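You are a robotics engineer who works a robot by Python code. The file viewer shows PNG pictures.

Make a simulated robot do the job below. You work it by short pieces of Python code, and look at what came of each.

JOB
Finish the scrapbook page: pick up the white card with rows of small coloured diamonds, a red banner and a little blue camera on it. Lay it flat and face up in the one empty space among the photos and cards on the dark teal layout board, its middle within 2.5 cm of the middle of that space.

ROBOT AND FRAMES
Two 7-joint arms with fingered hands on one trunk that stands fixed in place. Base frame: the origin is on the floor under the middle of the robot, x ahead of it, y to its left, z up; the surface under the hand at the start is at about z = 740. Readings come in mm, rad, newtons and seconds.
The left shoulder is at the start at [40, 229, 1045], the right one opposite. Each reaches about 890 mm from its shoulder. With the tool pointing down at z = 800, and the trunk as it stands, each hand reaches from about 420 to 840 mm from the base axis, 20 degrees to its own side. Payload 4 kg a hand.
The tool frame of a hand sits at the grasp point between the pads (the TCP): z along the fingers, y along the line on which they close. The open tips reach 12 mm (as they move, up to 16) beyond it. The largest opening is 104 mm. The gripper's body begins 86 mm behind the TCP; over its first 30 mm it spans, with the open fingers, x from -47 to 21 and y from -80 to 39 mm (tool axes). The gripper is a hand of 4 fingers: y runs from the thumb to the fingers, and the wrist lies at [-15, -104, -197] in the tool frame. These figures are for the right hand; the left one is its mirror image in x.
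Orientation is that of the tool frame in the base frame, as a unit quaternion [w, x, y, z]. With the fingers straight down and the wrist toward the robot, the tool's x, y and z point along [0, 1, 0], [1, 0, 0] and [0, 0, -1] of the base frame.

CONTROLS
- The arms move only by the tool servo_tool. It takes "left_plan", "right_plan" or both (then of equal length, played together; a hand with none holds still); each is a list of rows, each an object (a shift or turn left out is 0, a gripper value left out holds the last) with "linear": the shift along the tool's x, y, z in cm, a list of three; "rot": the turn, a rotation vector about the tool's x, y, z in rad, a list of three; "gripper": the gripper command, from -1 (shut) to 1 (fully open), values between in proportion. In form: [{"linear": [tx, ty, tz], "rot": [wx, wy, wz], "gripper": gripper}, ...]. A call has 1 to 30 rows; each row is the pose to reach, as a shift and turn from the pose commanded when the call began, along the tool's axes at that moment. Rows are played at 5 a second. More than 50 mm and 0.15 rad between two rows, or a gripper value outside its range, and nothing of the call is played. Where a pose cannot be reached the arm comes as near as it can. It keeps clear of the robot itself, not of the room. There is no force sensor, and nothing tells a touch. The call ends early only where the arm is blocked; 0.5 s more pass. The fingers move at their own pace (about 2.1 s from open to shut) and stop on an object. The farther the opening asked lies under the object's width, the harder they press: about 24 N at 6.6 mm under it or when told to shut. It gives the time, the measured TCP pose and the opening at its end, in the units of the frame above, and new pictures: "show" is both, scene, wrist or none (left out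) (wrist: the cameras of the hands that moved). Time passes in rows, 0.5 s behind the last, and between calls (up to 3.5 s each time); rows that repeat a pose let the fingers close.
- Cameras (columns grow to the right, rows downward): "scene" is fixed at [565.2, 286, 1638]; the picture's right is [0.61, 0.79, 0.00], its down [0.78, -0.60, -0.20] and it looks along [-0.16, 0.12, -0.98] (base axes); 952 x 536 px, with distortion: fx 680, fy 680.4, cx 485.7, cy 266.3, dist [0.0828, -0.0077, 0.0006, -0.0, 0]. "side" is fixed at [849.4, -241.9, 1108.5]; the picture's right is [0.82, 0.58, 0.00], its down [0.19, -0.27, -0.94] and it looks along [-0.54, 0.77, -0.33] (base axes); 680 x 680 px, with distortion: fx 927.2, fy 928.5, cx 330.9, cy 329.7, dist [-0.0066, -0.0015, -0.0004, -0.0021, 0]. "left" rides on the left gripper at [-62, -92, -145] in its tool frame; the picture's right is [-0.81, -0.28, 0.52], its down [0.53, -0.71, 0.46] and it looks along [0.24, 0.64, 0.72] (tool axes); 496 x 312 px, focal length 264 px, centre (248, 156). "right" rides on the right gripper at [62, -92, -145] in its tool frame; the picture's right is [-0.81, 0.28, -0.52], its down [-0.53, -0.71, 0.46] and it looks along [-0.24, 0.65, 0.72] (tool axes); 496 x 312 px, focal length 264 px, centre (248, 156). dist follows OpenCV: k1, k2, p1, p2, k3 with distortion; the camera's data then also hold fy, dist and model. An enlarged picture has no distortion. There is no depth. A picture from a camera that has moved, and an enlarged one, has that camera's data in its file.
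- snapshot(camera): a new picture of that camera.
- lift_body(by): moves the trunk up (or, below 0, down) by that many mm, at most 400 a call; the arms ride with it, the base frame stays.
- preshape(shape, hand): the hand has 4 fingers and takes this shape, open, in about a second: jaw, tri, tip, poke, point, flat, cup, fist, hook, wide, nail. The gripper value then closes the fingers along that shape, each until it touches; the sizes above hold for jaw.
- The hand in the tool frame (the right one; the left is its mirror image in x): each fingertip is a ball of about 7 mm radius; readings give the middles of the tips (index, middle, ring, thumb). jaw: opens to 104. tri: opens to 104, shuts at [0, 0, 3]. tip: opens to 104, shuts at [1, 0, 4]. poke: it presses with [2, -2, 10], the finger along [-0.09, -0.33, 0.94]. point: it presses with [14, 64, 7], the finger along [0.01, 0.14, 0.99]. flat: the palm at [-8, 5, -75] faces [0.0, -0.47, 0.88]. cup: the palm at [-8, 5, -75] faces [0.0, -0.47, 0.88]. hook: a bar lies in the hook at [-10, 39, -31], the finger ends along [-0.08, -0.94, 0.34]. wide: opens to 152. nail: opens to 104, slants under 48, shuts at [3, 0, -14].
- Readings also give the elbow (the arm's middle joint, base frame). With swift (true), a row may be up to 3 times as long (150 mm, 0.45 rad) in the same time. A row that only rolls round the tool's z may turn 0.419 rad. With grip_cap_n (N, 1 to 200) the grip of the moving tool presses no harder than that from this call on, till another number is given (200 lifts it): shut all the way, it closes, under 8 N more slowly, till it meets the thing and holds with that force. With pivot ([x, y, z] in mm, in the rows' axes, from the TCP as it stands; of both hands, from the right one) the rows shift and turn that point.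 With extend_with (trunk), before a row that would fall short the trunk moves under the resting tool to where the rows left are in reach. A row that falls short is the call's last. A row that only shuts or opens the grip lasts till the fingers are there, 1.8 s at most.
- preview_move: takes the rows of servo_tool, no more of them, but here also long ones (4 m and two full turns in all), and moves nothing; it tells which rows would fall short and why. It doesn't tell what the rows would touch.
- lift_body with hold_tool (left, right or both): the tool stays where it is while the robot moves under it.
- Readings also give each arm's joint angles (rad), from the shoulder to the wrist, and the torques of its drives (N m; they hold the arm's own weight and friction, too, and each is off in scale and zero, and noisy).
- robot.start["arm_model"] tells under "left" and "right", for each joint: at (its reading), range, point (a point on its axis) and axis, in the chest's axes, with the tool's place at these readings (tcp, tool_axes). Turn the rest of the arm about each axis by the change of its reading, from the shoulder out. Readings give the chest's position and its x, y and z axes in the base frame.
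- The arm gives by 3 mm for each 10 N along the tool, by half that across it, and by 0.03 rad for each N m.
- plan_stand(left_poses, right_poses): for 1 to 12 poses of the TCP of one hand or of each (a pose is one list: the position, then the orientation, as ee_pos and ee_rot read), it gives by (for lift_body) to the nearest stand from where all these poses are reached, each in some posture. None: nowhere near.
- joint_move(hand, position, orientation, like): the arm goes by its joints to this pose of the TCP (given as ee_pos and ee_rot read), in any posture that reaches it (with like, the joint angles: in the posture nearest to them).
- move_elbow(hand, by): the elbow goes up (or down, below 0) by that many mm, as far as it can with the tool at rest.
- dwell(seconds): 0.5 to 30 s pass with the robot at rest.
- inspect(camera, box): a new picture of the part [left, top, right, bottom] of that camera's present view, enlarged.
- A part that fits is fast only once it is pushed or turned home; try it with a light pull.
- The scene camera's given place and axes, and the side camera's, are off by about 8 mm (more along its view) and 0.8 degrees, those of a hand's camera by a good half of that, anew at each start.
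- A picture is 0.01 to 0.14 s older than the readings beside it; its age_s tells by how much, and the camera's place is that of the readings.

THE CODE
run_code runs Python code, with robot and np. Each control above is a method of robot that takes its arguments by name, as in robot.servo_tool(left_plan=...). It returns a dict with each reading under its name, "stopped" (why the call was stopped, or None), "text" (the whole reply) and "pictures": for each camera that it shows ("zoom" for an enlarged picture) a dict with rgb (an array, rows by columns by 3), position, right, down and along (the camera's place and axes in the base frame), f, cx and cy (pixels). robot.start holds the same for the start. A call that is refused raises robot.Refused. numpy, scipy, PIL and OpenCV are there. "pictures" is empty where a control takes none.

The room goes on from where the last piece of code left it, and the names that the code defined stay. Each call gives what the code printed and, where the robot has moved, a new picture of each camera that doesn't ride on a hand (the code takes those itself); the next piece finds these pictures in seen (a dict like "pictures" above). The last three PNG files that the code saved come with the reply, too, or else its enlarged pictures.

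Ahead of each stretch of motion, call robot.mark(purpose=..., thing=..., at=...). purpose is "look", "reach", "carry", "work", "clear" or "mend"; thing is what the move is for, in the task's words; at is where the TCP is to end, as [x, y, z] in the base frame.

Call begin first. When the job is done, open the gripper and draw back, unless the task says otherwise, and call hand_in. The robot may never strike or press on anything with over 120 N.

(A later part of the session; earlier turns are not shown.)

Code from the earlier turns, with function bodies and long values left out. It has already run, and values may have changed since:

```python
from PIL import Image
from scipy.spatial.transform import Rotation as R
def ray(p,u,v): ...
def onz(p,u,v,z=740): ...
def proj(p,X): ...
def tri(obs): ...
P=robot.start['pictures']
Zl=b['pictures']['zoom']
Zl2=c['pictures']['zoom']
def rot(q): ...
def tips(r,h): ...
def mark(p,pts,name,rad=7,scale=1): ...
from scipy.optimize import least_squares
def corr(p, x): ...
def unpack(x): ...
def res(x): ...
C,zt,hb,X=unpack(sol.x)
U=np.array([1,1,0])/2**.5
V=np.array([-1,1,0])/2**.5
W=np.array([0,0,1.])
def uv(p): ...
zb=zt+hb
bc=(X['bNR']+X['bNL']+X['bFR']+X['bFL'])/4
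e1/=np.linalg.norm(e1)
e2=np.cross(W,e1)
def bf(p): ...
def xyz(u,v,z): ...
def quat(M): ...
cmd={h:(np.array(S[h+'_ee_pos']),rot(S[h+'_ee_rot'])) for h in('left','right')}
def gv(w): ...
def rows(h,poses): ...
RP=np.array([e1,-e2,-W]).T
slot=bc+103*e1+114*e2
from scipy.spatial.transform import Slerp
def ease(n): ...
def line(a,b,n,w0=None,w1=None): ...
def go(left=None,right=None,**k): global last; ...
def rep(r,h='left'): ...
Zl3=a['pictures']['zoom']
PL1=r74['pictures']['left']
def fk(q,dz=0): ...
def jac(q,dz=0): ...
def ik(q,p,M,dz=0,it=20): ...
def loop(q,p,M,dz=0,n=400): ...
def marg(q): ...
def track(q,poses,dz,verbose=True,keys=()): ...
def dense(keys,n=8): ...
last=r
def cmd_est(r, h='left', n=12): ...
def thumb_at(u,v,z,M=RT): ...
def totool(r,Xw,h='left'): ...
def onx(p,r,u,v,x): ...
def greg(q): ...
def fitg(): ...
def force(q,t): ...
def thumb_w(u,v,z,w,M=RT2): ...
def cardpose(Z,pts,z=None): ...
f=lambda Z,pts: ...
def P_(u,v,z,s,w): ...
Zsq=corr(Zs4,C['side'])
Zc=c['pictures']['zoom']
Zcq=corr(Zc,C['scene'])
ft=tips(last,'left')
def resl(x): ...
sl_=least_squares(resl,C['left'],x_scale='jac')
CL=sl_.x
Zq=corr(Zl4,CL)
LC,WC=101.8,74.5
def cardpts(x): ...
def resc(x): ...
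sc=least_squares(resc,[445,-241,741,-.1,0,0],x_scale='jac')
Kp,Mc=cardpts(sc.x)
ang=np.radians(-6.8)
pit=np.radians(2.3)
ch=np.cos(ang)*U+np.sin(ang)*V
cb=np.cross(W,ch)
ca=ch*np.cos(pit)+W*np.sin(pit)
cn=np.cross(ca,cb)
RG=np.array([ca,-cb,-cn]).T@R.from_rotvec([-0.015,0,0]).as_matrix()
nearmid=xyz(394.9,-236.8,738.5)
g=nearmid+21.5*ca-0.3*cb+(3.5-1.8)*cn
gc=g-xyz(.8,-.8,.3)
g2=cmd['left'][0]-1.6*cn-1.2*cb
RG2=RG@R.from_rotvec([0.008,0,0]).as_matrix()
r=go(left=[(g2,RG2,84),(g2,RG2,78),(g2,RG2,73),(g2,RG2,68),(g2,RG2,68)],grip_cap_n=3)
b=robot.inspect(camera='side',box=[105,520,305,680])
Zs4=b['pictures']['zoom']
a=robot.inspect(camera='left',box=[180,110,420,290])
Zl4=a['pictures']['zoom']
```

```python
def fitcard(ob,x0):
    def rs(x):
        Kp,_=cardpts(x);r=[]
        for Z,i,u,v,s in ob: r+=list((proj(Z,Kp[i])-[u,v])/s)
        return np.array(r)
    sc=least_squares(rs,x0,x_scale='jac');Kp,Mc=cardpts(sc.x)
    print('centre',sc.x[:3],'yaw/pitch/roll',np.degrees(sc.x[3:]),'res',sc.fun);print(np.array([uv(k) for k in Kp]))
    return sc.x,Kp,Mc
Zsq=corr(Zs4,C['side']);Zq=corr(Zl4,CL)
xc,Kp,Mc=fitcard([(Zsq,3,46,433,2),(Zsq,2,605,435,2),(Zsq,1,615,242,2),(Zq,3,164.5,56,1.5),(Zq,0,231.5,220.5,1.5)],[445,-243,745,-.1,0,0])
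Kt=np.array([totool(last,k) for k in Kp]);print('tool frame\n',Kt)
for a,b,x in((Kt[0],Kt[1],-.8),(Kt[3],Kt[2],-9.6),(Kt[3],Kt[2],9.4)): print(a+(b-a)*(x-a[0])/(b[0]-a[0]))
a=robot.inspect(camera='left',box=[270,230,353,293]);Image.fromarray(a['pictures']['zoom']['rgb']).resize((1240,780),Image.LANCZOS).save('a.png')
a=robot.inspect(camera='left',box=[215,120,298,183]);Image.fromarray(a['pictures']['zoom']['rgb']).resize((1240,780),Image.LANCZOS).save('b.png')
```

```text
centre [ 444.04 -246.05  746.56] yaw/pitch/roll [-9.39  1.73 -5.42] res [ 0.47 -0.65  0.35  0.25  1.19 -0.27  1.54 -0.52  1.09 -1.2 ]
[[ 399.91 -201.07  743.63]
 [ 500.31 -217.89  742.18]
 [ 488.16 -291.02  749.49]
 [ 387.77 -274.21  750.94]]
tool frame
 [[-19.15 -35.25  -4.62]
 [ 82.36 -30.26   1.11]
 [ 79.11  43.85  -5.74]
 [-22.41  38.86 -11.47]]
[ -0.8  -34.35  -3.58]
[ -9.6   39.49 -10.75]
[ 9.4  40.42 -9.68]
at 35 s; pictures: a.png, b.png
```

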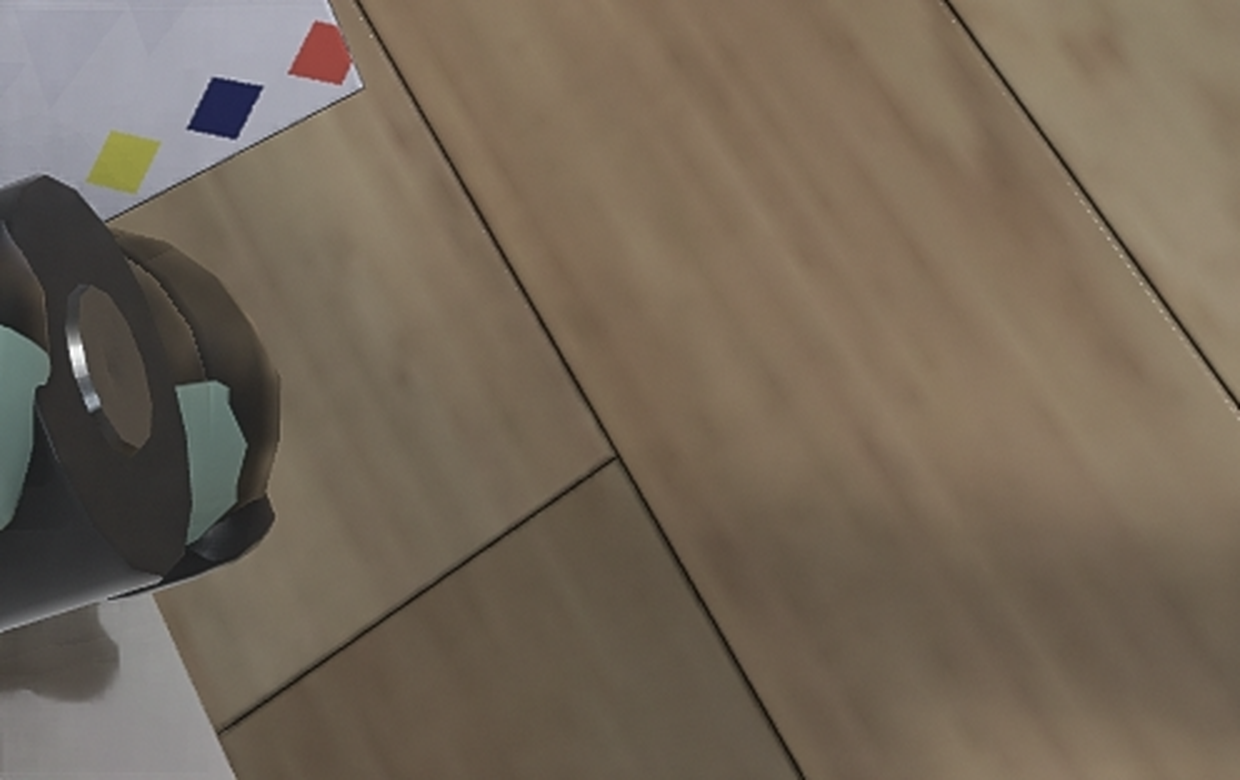

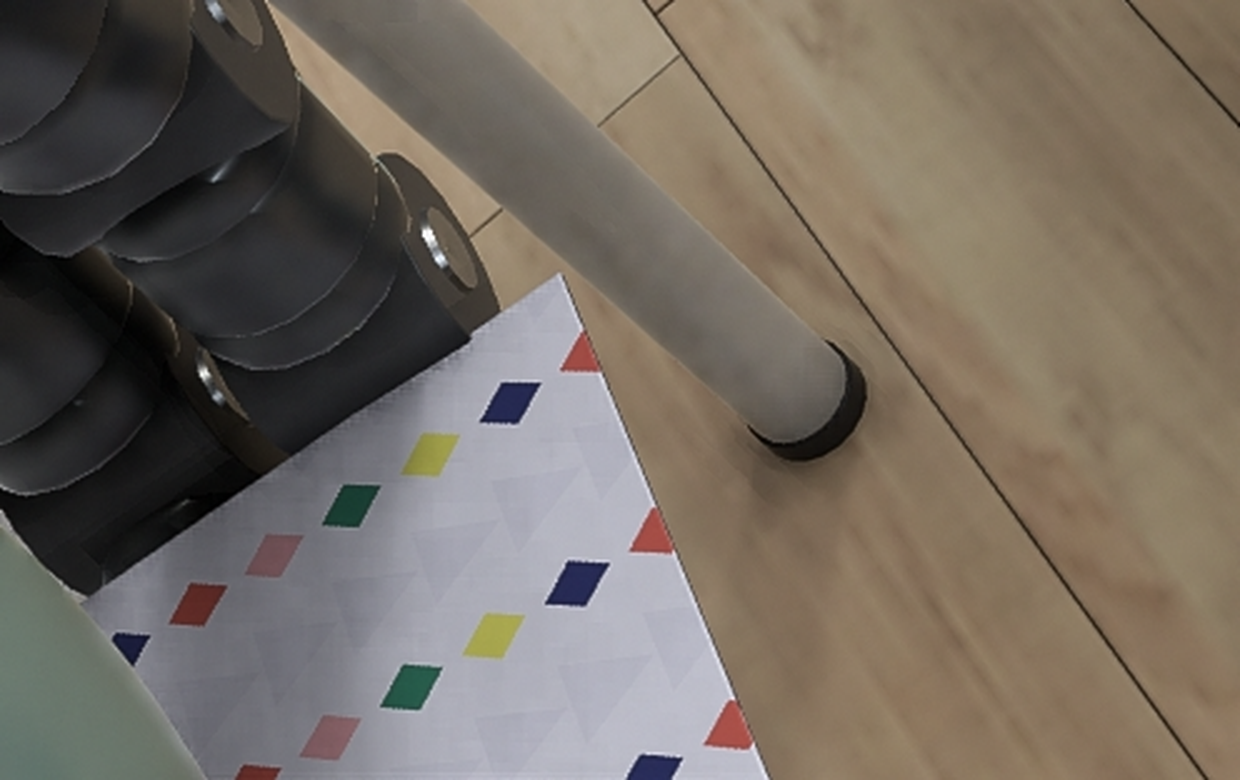

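```python
p0=cmd['left'][0];M0=cmd['left'][1]
robot.mark(purpose='carry',thing='white card with coloured diamonds',at=[float(a) for a in slot-30*e1+14*W])
plan=[(p0+dz*W+du*U,M0,None) for dz,du in[(2,0),(6,0),(12,1),(18,2.5),(23,7),(26,15),(27,22)]]
r=go(left=plan)
b=robot.inspect(camera='side',box=[125,470,345,660]);Zs4=b['pictures']['zoom']
a=robot.inspect(camera='left',box=[180,110,420,290]);Zl4=a['pictures']['zoom']
Kw=[np.array(r['left_ee_pos'])+rot(r['left_ee_rot'])@k for k in Kt]
mark(corr(Zl4,CL),Kw,'a.png',rad=1,scale=2);mark(corr(Zs4,C['side']),Kw,'b.png',rad=1,scale=1);
```

```text
stopped None t 37.1
tcp uv [ 437.91 -240.06  765.3 ] err [ 0.66 -0.03 -0.86] roterr deg [-0.06  0.09 -0.24] w 63.5
tips tool [[-9.6, 40.5, 3.2], [9.4, 36.8, 4.3], [24.2, -7.0, -55.7], [-1.1, -41.0, 3.0]]
tips uv [array([ 423.87, -279.24,  762.03]), array([ 443.2 , -277.75,  761.7 ]), array([ 460.48, -235.16,  821.9 ]), array([ 441.64, -199.25,  761.92])]
elbow [223.5, 462.2, 1069.0] q [-0.716, 2.328, 0.759, 2.133, 1.798, -0.557, 0.222] tq [13.32, 5.4, 7.14, -3.98, 0.06, 0.52, 0.11] chest [13.4, -0.2, 895.0]
at 37 s; pictures: scene, side, a.png, b.png
```

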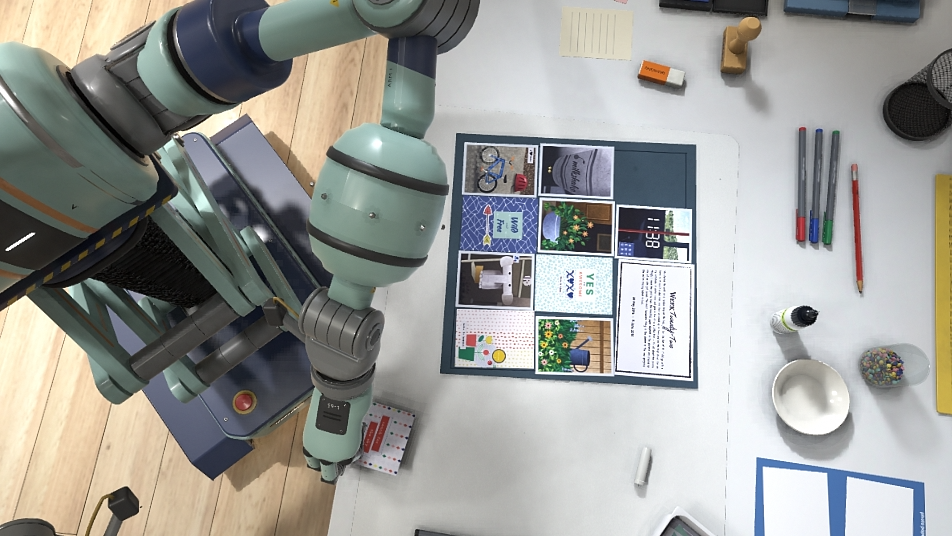

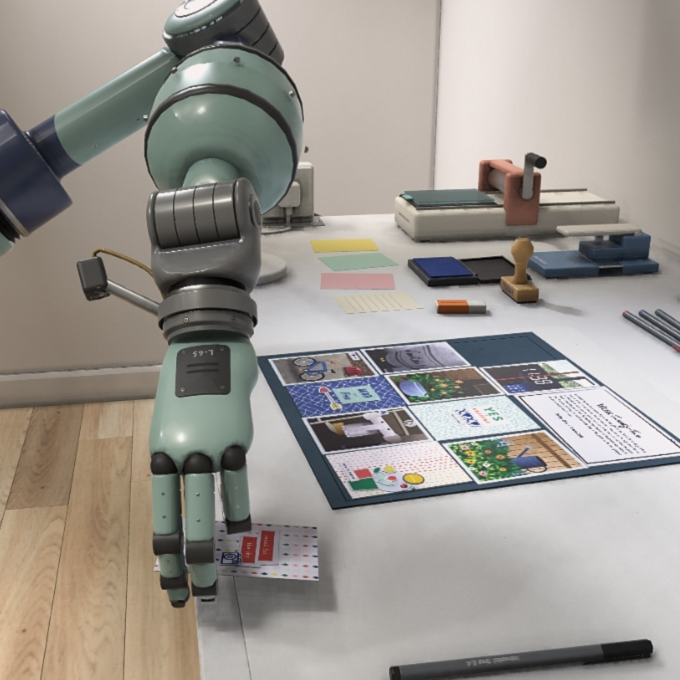

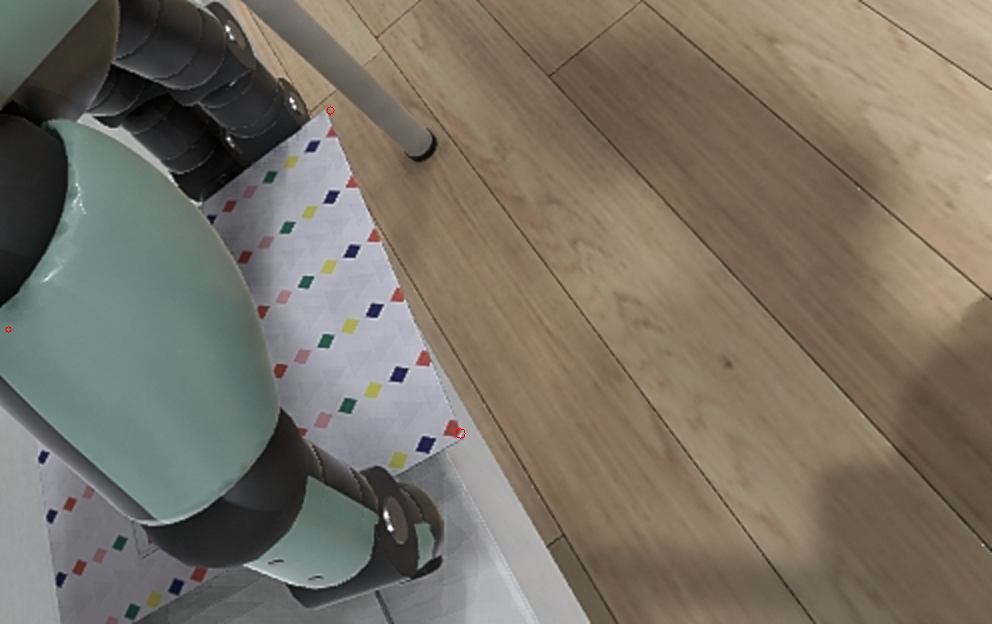

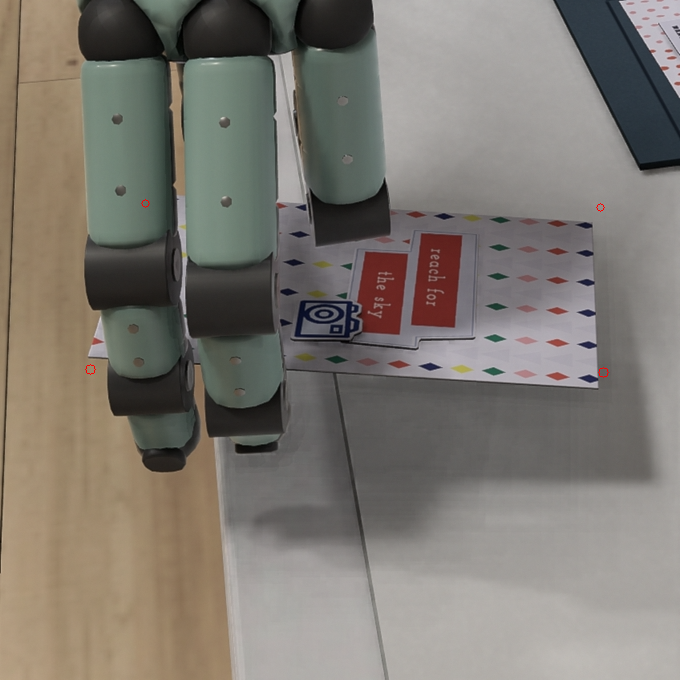

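```python
Zsq=corr(Zs4,C['side']);Zq=corr(Zl4,CL)
xc,Kp,Mc=fitcard([(Zsq,3,88,356,2),(Zsq,2,599,388,2),(Zsq,1,593,223,2),(Zq,3,163.5,56,1.5),(Zq,0,231.5,219,1.5)],xc+[22,0,25,0,0,0])
Kt=np.array([totool(last,k) for k in Kp]);print('tool frame\n',Kt)
target=bc+108.3*e1+116*e2;print('target',target,uv(target))
def handpose(Kt,pitch,roll,zt_):
    # hand turned so that the card's long axis runs along e1; card's middle over the target
    M=RP@R.from_rotvec([0,pitch,0]).as_matrix()@R.from_rotvec([roll,0,0]).as_matrix()
    d=M@(Kt[1]-Kt[0]+Kt[2]-Kt[3]);a=np.arctan2(d@e2,d@e1)
    M=R.from_rotvec(-a*W).as_matrix()@M
    p=target-M@Kt.mean(0);p[2]=zt_
    return p,M
ph,Mh=handpose(Kt,0.0,0.0,785)
print(uv(ph),[(ph+Mh@k)[2] for k in Kt])
p0,M0=cmd['left'];n=17
sl=Slerp([0,1],R.from_matrix([M0,Mh]));plan=[]
c1=p0+xyz(90,20,45);c2=ph+xyz(-50,-90,22)
for s in ease(n):
    s=min(s,1);plan.append(((1-s)**3*p0+3*(1-s)**2*s*c1+3*(1-s)*s*s*c2+s**3*ph,sl(s).as_matrix(),None))
print(max(np.linalg.norm(a[0]-b[0]) for a,b in zip(plan[:-1],plan[1:])))
if max(np.linalg.norm(a[0]-b[0]) for a,b in zip(plan[:-1],plan[1:]))>46:
    n=21;plan=[]
    for s in ease(n):
        s=min(s,1);plan.append(((1-s)**3*p0+3*(1-s)**2*s*c1+3*(1-s)*s*s*c2+s**3*ph,sl(s).as_matrix(),None))
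q=robot.preview_move(left_plan=rows('left',plan+[(ph-28*W,Mh,None)]));print(q['text'])
if 'every row is in reach' in q['text']:
    robot.mark(purpose='carry',thing='white card with coloured diamonds',at=[float(a) for a in ph-28*W])
    r=go(left=plan)
    Kw=[np.array(r['left_ee_pos'])+rot(r['left_ee_rot'])@k for k in Kt]
    b=robot.inspect(camera='side',box=[420,270,580,410]);Zs4=b['pictures']['zoom']
    a=robot.inspect(camera='left',box=[150,110,420,312]);Zl4=a['pictures']['zoom']
    c=robot.inspect(camera='scene',box=[580,115,740,235]);Zc=c['pictures']['zoom']
    mark(corr(Zl4,CL),Kw,'a.png',rad=1,scale=2);mark(corr(Zs4,C['side']),Kw,'b.png',rad=1,scale=1);mark(corr(Zc,C['scene']),Kw,'c.png',rad=1,scale=1)
```

```text
centre [ 466.36 -245.55  769.97] yaw/pitch/roll [-8.79  5.61 -4.92] res [ 0.46 -0.2  -0.04  0.14  0.33 -0.13  0.47 -0.48  0.39 -0.18]
[[ 421.97 -200.74  770.49]
 [ 522.09 -217.09  762.02]
 [ 510.75 -290.35  769.44]
 [ 410.63 -274.    777.91]]
tool frame
 [[-20.1  -37.19  -6.34]
 [ 80.79 -32.49   6.38]
 [ 78.21  41.64  -0.55]
 [-22.68  36.94 -13.26]]
target [462.93 659.   743.58] [793.33 138.64 743.58]
[764.22 137.21 785.  ] [np.float64(791.337510516146), np.float64(778.6180666944164), np.float64(785.5451914608437), np.float64(798.2646352825734)]
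56.95929418008904
every row is in reach
left fingertips at the last pose, as now bent (base frame): [[469.0, 606.0, 753.0], [478.0, 622.0, 753.0], [453.0, 662.0, 813.0], [410.0, 663.0, 754.0]]
stopped None t 42.0
tcp uv [764.88 137.96 784.7 ] err [ 0.66  0.74 -0.3 ] roterr deg [0.36 0.05 0.13] w 63.4
tips tool [[-9.6, 40.5, 3.2], [9.4, 36.8, 4.3], [24.2, -7.0, -55.7], [-1.1, -41.0, 3.0]]
tips uv [array([760.32,  96.61, 781.24]), array([778.73, 102.62, 780.18]), array([788.03, 147.52, 840.46]), array([758.75, 178.53, 781.96])]
elbow [81.3, 569.7, 923.6] q [-0.492, 1.646, 0.691, 1.15, 2.103, -1.431, -1.028] tq [8.59, 18.33, 8.04, -0.35, 0.6, 0.18, 0.06] chest [13.3, -0.2, 895.0]
at 42 s; pictures: scene, side, a.png, b.png, c.png
```

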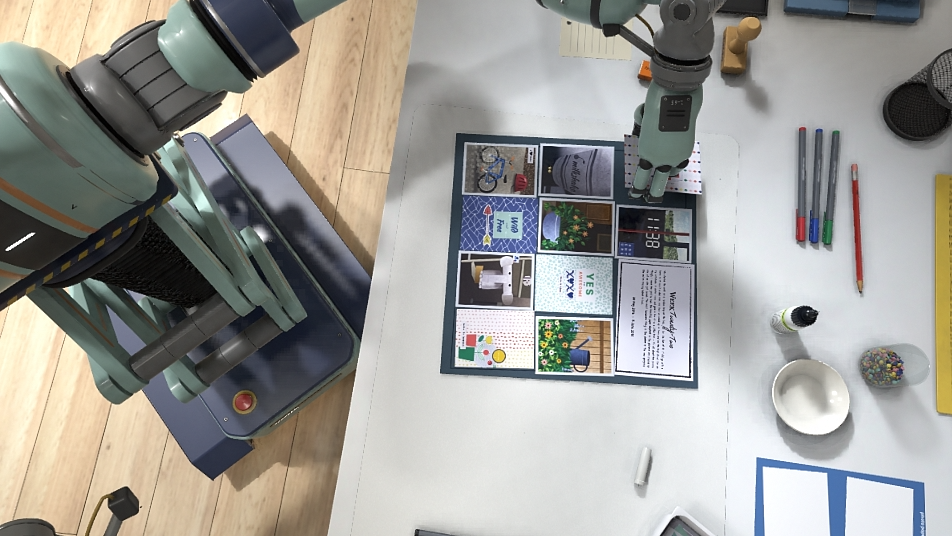

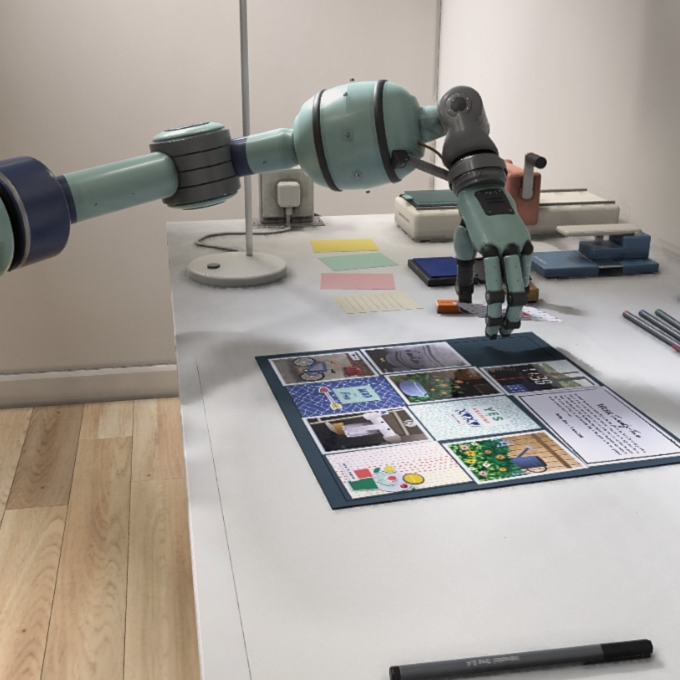

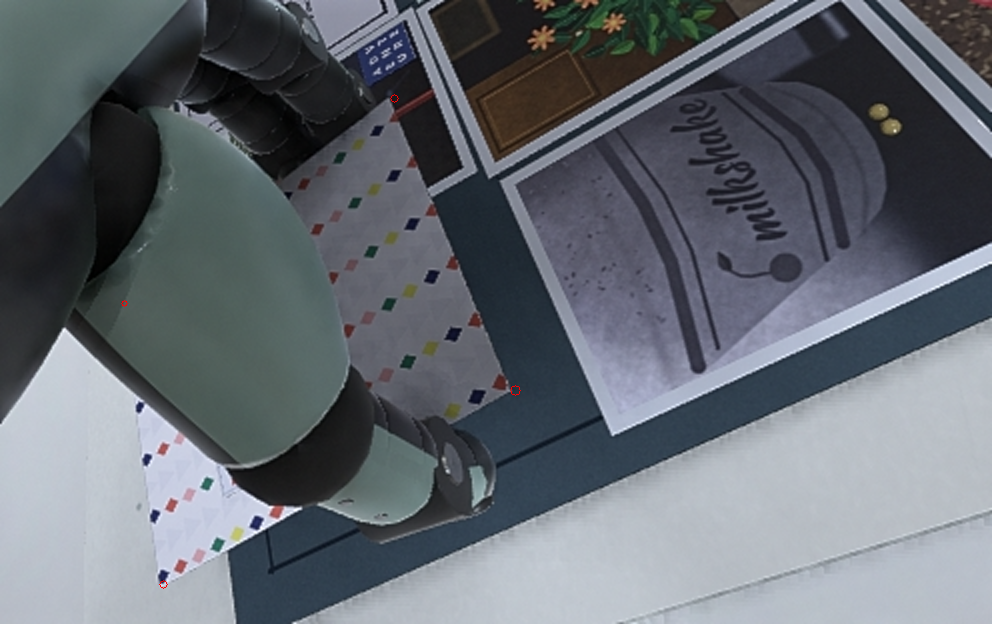

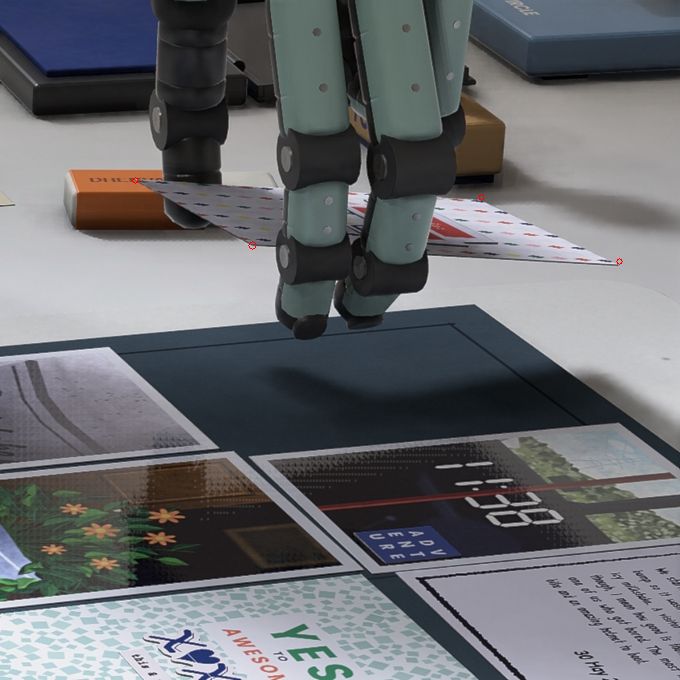

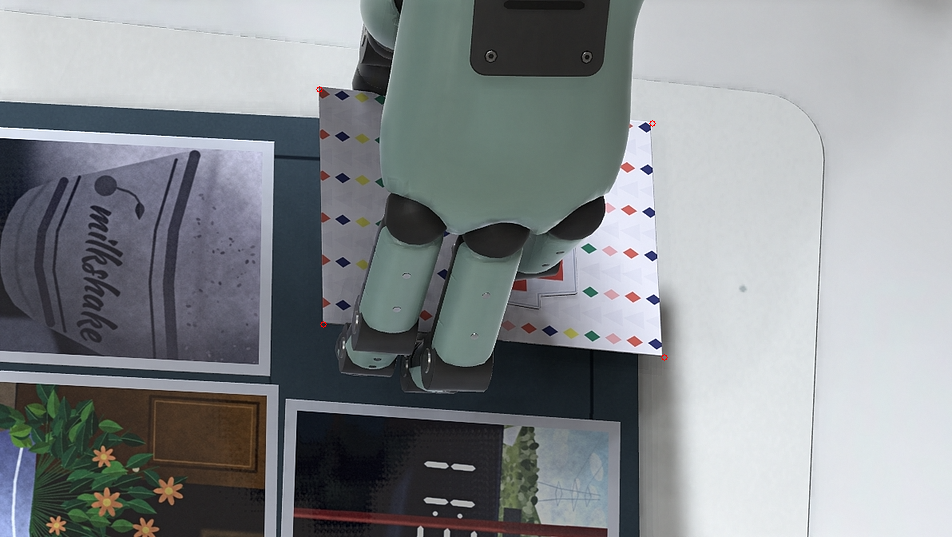

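```python
Zsq=corr(Zs4,C['side']);Zq=corr(Zl4,CL);Zcq=corr(Zc,C['scene'])
print('hand cam',[bf(onz(Zq,u/2,v/2,zb)) for u,v in[(500,180),(613,435),(476,172),(271,571)]])
print('side cam',[bf(onz(Zsq,u,v,zb)) for u,v in[(218,449),(109,347),(250,457),(456,324)]])
print('scene    [53.7,80.7] [53.7,156.1] [58.3,73.7] [152.1,151.4]')
xc,Kp,Mc=fitcard([(Zsq,0,134,180,2),(Zsq,2,617,264,2),(Zsq,3,254,245,3),(Zq,3,391/2,99/2,1.5),(Zq,0,511/2,392/2,1.5),(Zq,1,161/2,585/2,1.5),
 (Zcq,0,319,88,2.5),(Zcq,1,650,122,2.5),(Zcq,2,662,355,2.5),(Zcq,3,323,323,2.5)],[793,138,788,.08,.1,-.09])
Kt=np.array([totool(last,k) for k in Kp]);print('tool frame\n',Kt)
print('card in board frame',[bf(k) for k in Kp])
low=np.array([[-9.6,40.5,3.2],[9.4,36.8,4.3],[-1,-41,3]]);rad=np.array([8.5,9.3,7.7])
for pitch,roll in[(-.08,0),(-.1,.03),(-.11,.03),(-.13,.06)]:
    p,M=handpose(Kt,pitch,roll,0);z=zb+1.8-np.min((low@M.T)[:,2]-rad);p[2]=z
    print(pitch,roll,z,'corners above board',(p+Kt@M.T)[:,2]-zb,'tips',(p+low@M.T)[:,2]-rad-zb)
```

```text
hand cam [array([54.57, 79.06]), array([ 54.52, 155.16]), array([60.17, 72.41]), array([153.55, 150.68])]
side cam [array([53.71, 80.91]), array([ 54.48, 156.65]), array([59.34, 73.96]), array([153.23, 150.5 ])]
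scene    [53.7,80.7] [53.7,156.1] [58.3,73.7] [152.1,151.4]
centre [794.08 139.65 787.83] yaw/pitch/roll [ 5.18  7.11 -5.32] res [ 0.26 -0.62  0.63 -0.19 -0.55 -0.03  0.7  -0.03  1.17 -0.45  0.89  0.39  0.4  -0.24  0.69  0.14  0.52  0.49  0.32  0.29]
[[740.44 172.64 791.49]
 [841.04 180.62 778.13]
 [847.71 106.66 784.18]
 [747.11  98.68 797.53]]
tool frame
 [[-19.99 -37.46  -6.57]
 [ 80.82 -32.94   6.84]
 [ 78.36  41.23   0.32]
 [-22.45  36.71 -13.08]]
card in board frame [array([ 58.25, 154.06]), array([159.17, 154.09]), array([160.  ,  79.84]), array([59.08, 79.81])]
-0.08 0 759.7209479390332 corners above board [24.28  2.86  9.55 30.97] tips [5.21 1.8  5.53]
-0.1 0.03 760.996849150325 corners above board [27.06  3.52  8.04 31.57] tips [5.48 1.8  8.05]
-0.11 0.03 761.0846695073201 corners above board [27.34  2.81  7.35 31.87] tips [5.67 1.8  8.15]
-0.13 0.06 762.3461624518505 corners above board [30.08  3.47  5.83 32.44] tips [ 5.93  1.8  10.66]
at 42 s; pictures: none, as the robot has not moved
```

```python
target=bc+108.3*e1+114.3*e2
pp,Mp=handpose(Kt,-0.09,0.0,0)
Mp=R.from_rotvec(np.radians(-1.2)*W).as_matrix()@Mp
pp=target-Mp@Kt.mean(0);pp[2]=zb+1.5-np.min((low@Mp.T)[:,2]-rad)
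print(uv(pp),(pp+Kt@Mp.T)[:,2]-zb)
ppc=pp-xyz(.6,.6,.3)
L=line(cmd['left'],(ppc,Mp),7)
q=robot.preview_move(left_plan=rows('left',L));print(q['text'])
if 'every row is in reach' in q['text']:
    r=go(left=L)
    print('F',force(r['left_joint angles'],r['left_joint torques']))
    Kw=[np.array(r['left_ee_pos'])+rot(r['left_ee_rot'])@k for k in Kt];print([np.r_[bf(k),k[2]-zb] for k in Kw])
    b=robot.inspect(camera='side',box=[440,275,580,405]);Zs4=b['pictures']['zoom']
    c=robot.inspect(camera='scene',box=[580,115,740,235]);Zc=c['pictures']['zoom']
    mark(corr(Zs4,C['side']),Kw,'b.png',rad=1,scale=1);mark(corr(Zc,C['scene']),Kw,'c.png',rad=1,scale=1)
```

```text
[764.07 135.79 759.51] [24.27  1.85  8.56 30.98]
every row is in reach
left fingertips at the last pose, as now bent (base frame): [[469.0, 603.0, 756.0], [478.0, 619.0, 754.0], [457.0, 663.0, 813.0], [411.0, 662.0, 756.0]]
stopped None t 43.9
tcp uv [762.83 135.91 759.2 ] err [-0.65  0.72 -0.01] roterr deg [ 0.25 -0.18 -0.21] w 63.4
tips tool [[-9.6, 40.5, 3.2], [9.4, 36.8, 4.3], [24.2, -7.0, -55.7], [-1.1, -41.0, 3.0]]
tips uv [array([757.34,  94.6 , 756.72]), array([775.65, 100.29, 753.87]), array([791.22, 145.74, 812.44]), array([757.09, 176.54, 756.51])]
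elbow [98.4, 564.4, 932.0] q [-0.593, 1.714, 0.632, 1.052, 2.278, -1.433, -1.1] tq [8.14, 18.01, 7.35, -1.16, 0.77, 0.22, 0.08] chest [11.7, -0.4, 887.4]
F [-0.27  0.68  0.21]
[array([ 57.35, 152.55,  24.19]), array([156.56, 150.9 ,   1.44]), array([156.79,  76.67,   7.81]), array([57.58, 78.32, 30.56])]
at 44 s; pictures: scene, side, b.png, c.png
```

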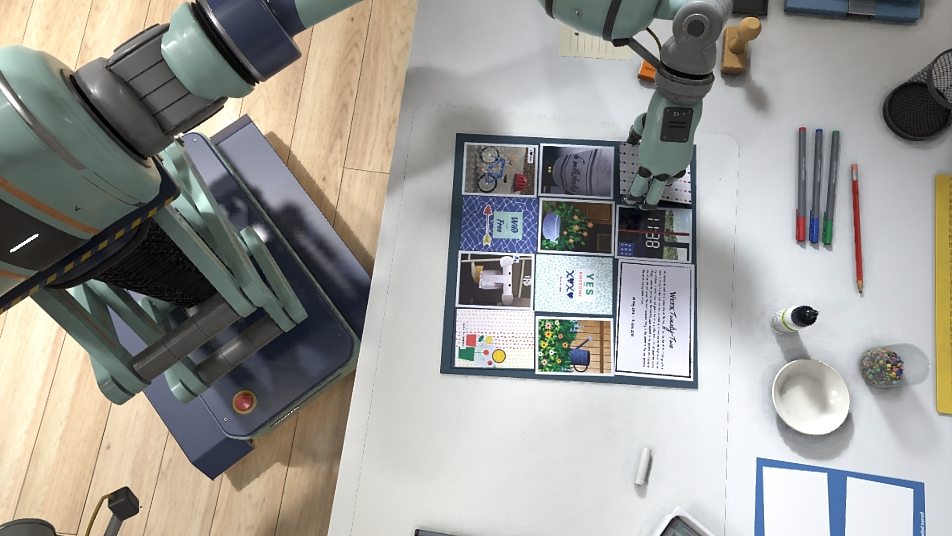

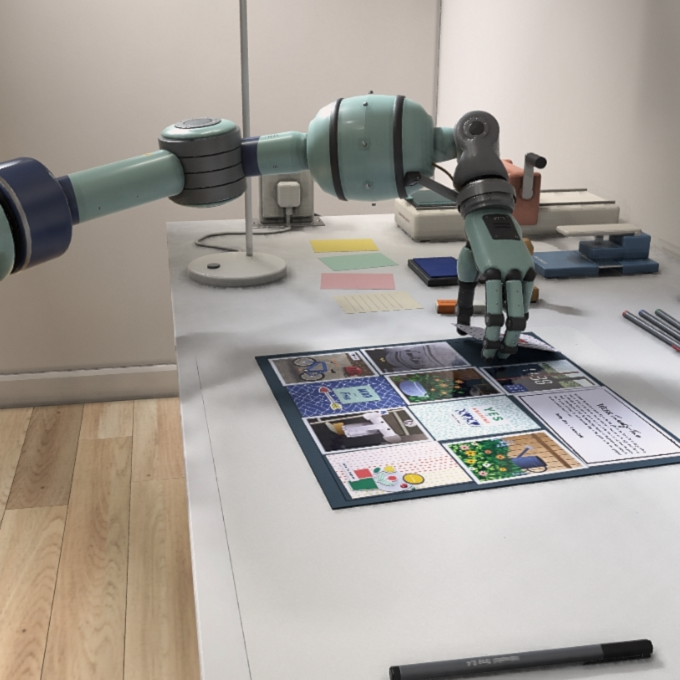

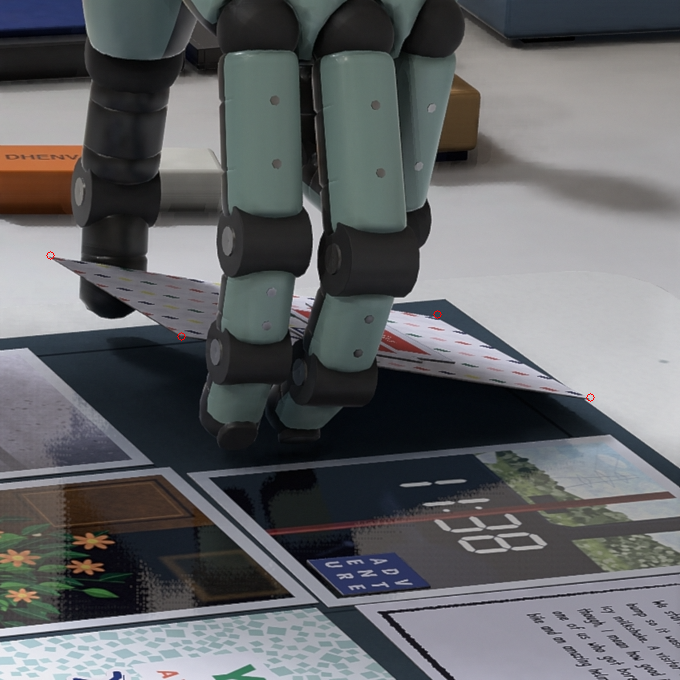

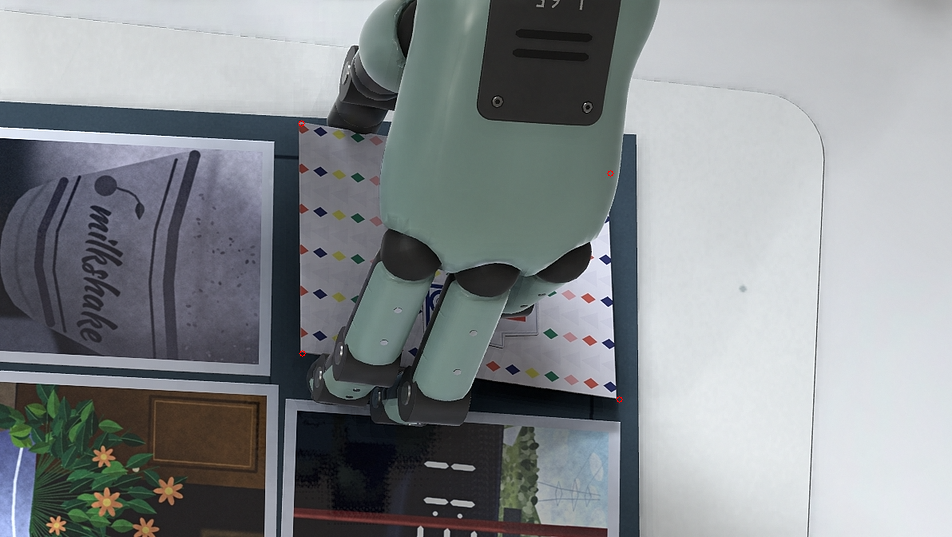

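```python
p0,M0=cmd['left'];p1=p0+2*e1
robot.mark(purpose='carry',thing='white card with coloured diamonds',at=[float(a) for a in p1])
r=go(left=[(p0+1.5*e1,M0,None),(p1,M0,71.5),(p1,M0,75),(p1,M0,78.5),(p1,M0,82),(p1,M0,90)])
b=robot.inspect(camera='side',box=[440,275,580,405]);Zs4=b['pictures']['zoom']
c=robot.inspect(camera='scene',box=[580,115,740,235]);Zc=c['pictures']['zoom']
a=robot.inspect(camera='left',box=[150,110,420,312]);Zl4=a['pictures']['zoom']
```

```text
stopped None t 46.7
tcp uv [763.82 135.76 759.8 ] err [-1.65  0.42  0.59] roterr deg [ 0.25 -0.18 -0.21] w 87.9
tips tool [[-8.8, 52.2, 4.2], [8.7, 52.1, 4.0], [25.3, -7.0, -55.4], [-0.8, -53.8, 2.6]]
tips uv [array([760.28,  82.9 , 756.2 ]), array([777.61,  84.87, 754.77]), array([793.27, 145.71, 812.64]), array([757.05, 189.16, 757.53])]
elbow [99.7, 566.1, 931.9] q [-0.602, 1.721, 0.63, 1.044, 2.286, -1.429, -1.107] tq [8.95, 17.82, 7.41, -1.31, 0.74, 0.11, 0.08] chest [11.6, -0.4, 887.4]
at 47 s; pictures: scene, side, 126_zoom.png, 127_zoom.png, 128_zoom.png
```

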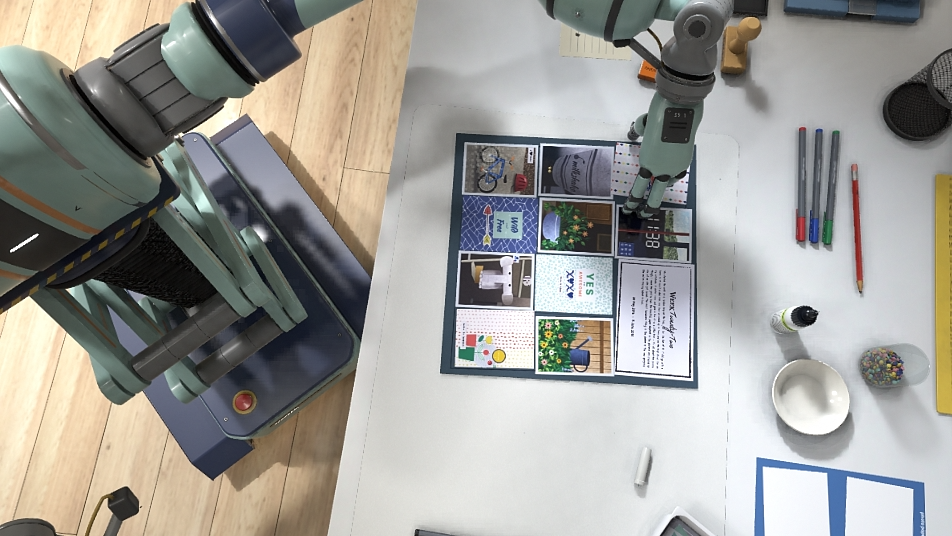

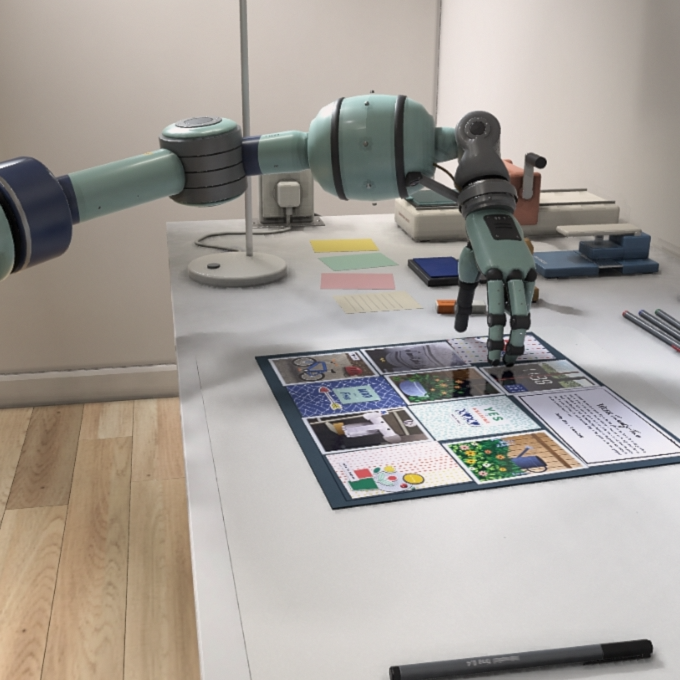

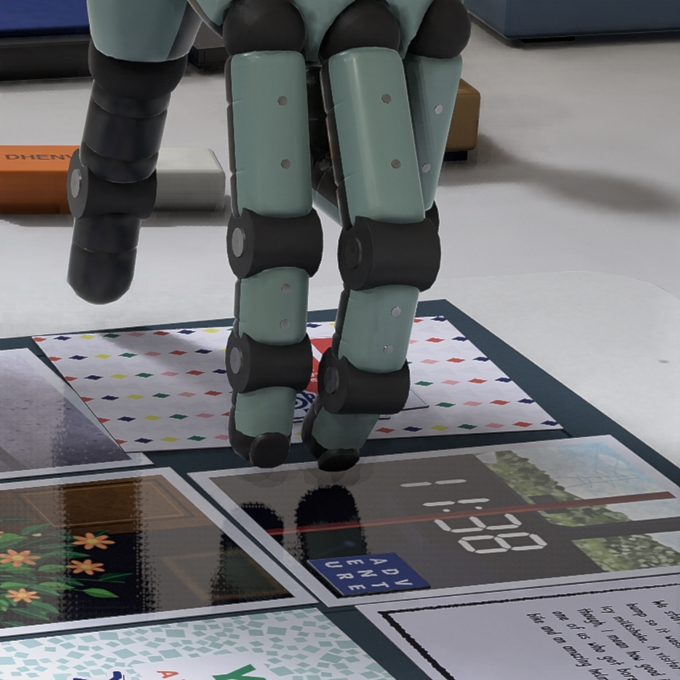

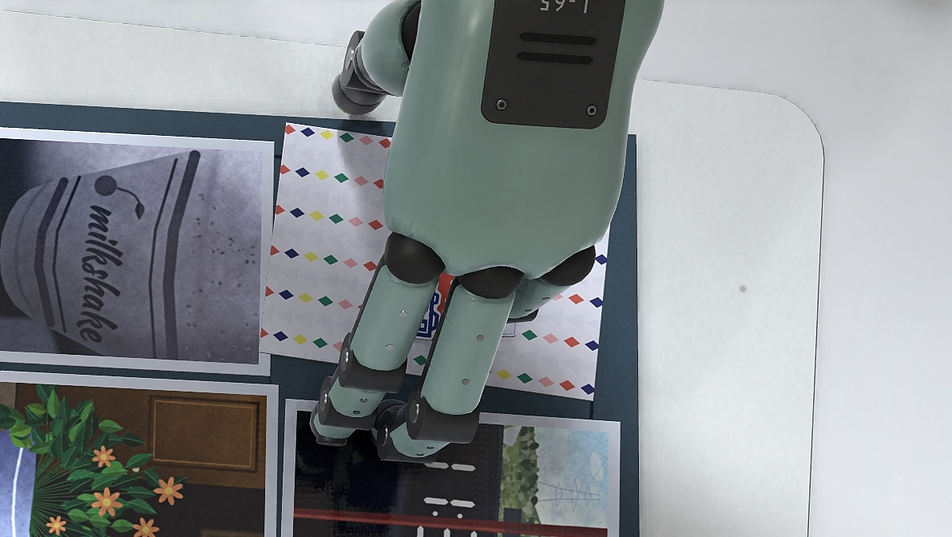

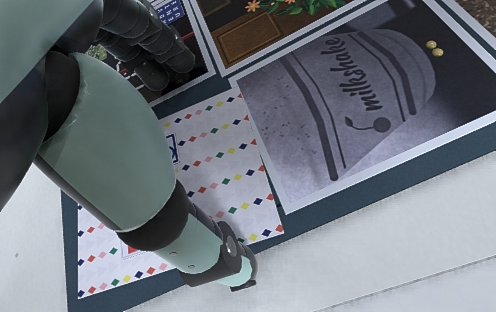

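```python
p0,M0=cmd['left'];pe=xyz(640,170,890)
robot.mark(purpose='clear',thing='white card with coloured diamonds',at=[float(a) for a in pe])
sl=Slerp([0,1],R.from_matrix([M0,RP]));c1=p0+80*W;plan=[]
for s in ease(10):
    s=min(s,1);plan.append(((1-s)**2*p0+2*s*(1-s)*c1+s*s*pe,sl(s).as_matrix(),90+14*min(1,2*s) if s>.2 else None))
q=robot.preview_move(left_plan=rows('left',plan));print(q['text'])
if 'every row is in reach' in q['text']:
    r=go(left=plan)
    b=robot.inspect(camera='side',box=[440,275,580,405]);Zs4=b['pictures']['zoom']
    c=robot.inspect(camera='scene',box=[580,115,740,235]);Zc=c['pictures']['zoom']
```

```text
every row is in reach
left fingertips at the last pose, as now bent (base frame): [[366.0, 532.0, 886.0], [378.0, 546.0, 886.0], [343.0, 597.0, 945.0], [292.0, 607.0, 887.0]]
stopped None t 49.5
tcp uv [640.14 171.05 890.5 ] err [0.14 1.05 0.5 ] roterr deg [ 0.15 -0.06 -0.18] w 97.0
tips tool [[-10.0, 58.8, 2.8], [9.7, 58.5, 3.9], [25.3, -7.0, -55.4], [0.0, -58.8, 1.8]]
tips uv [array([634.99, 111.64, 887.55]), array([654.59, 113.55, 886.44]), array([664.85, 179.95, 945.89]), array([635.33, 229.66, 888.86])]
elbow [54.0, 573.5, 852.3] q [-0.052, 1.396, 0.965, 1.557, 1.84, -1.972, -0.6] tq [4.45, 20.42, 5.25, 0.7, 0.48, 0.5, 0.06] chest [11.5, -0.4, 887.4]
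at 51 s; pictures: scene, side, 132_zoom.png, 133_zoom.png
```

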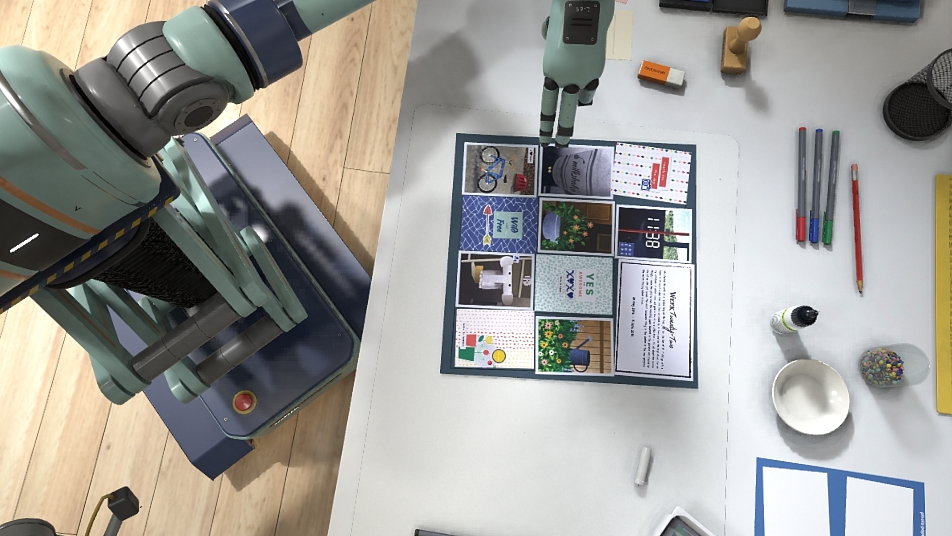

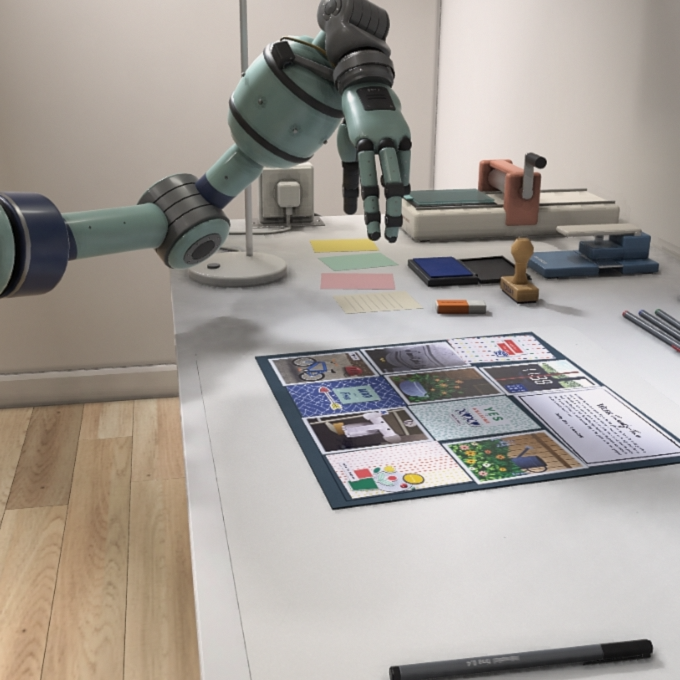

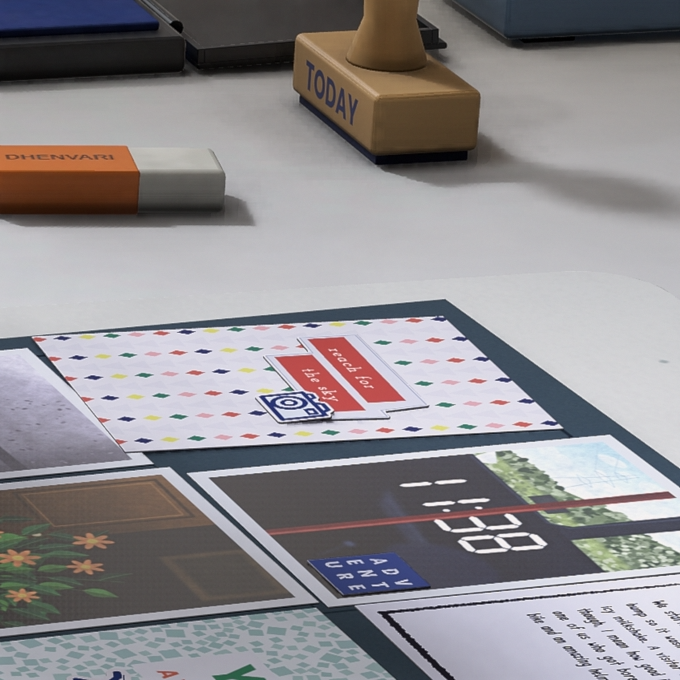

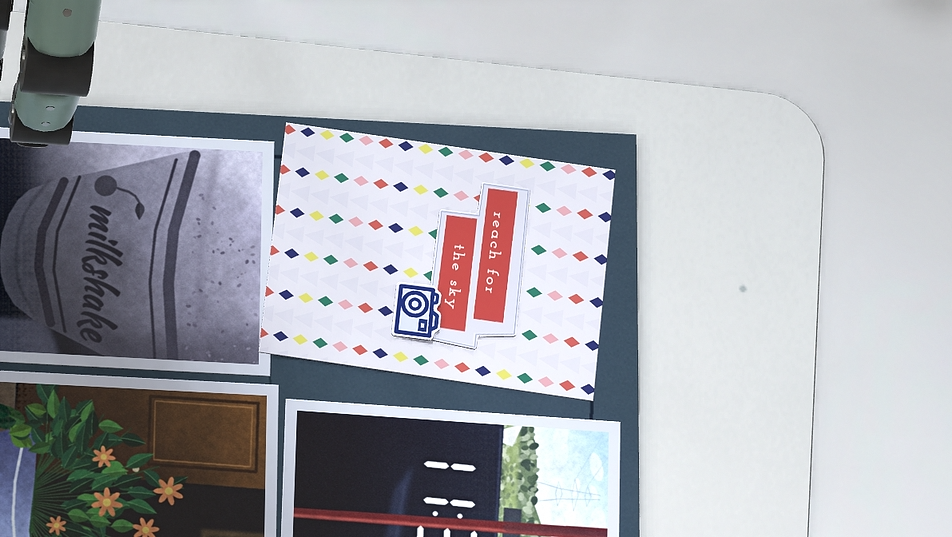

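```python
Zcq=corr(Zc,C['scene']);Zsq=corr(Zs4,C['side'])
cs_=[(286,122),(616,169),(593,400),(259,351)]
Kb=np.array([bf(onz(Zcq,*a,zb)) for a in cs_]);print(Kb,'middle',Kb.mean(0),'offset',np.linalg.norm(Kb.mean(0)-[106,114.5]))
d=Kb[1]-Kb[0]+Kb[2]-Kb[3];print('skew',np.degrees(np.arctan2(d[1],d[0])))
print('corner heights over board',[round(tri([(Zcq,*a),(Zsq,*b)])[0][2]-zb,1) for a,b in zip(cs_,[(32,336),(446,315),(568,429),(124,452)])])
Image.fromarray(np.vstack([P['scene']['rgb'],seen['scene']['rgb']])).save('a.png')
Image.fromarray(np.hstack([P['side']['rgb'],seen['side']['rgb']])).save('b.png')
```

```text
[[ 57.3  162.52]
 [158.81 152.73]
 [151.38  78.41]
 [ 50.23  88.39]] middle [104.43 120.51] offset 6.212083342342009
skew -5.572294265324921
corner heights over board [np.float64(0.8), np.float64(0.5), np.float64(0.0), np.float64(0.5)]
at 51 s; pictures: a.png, b.png
```

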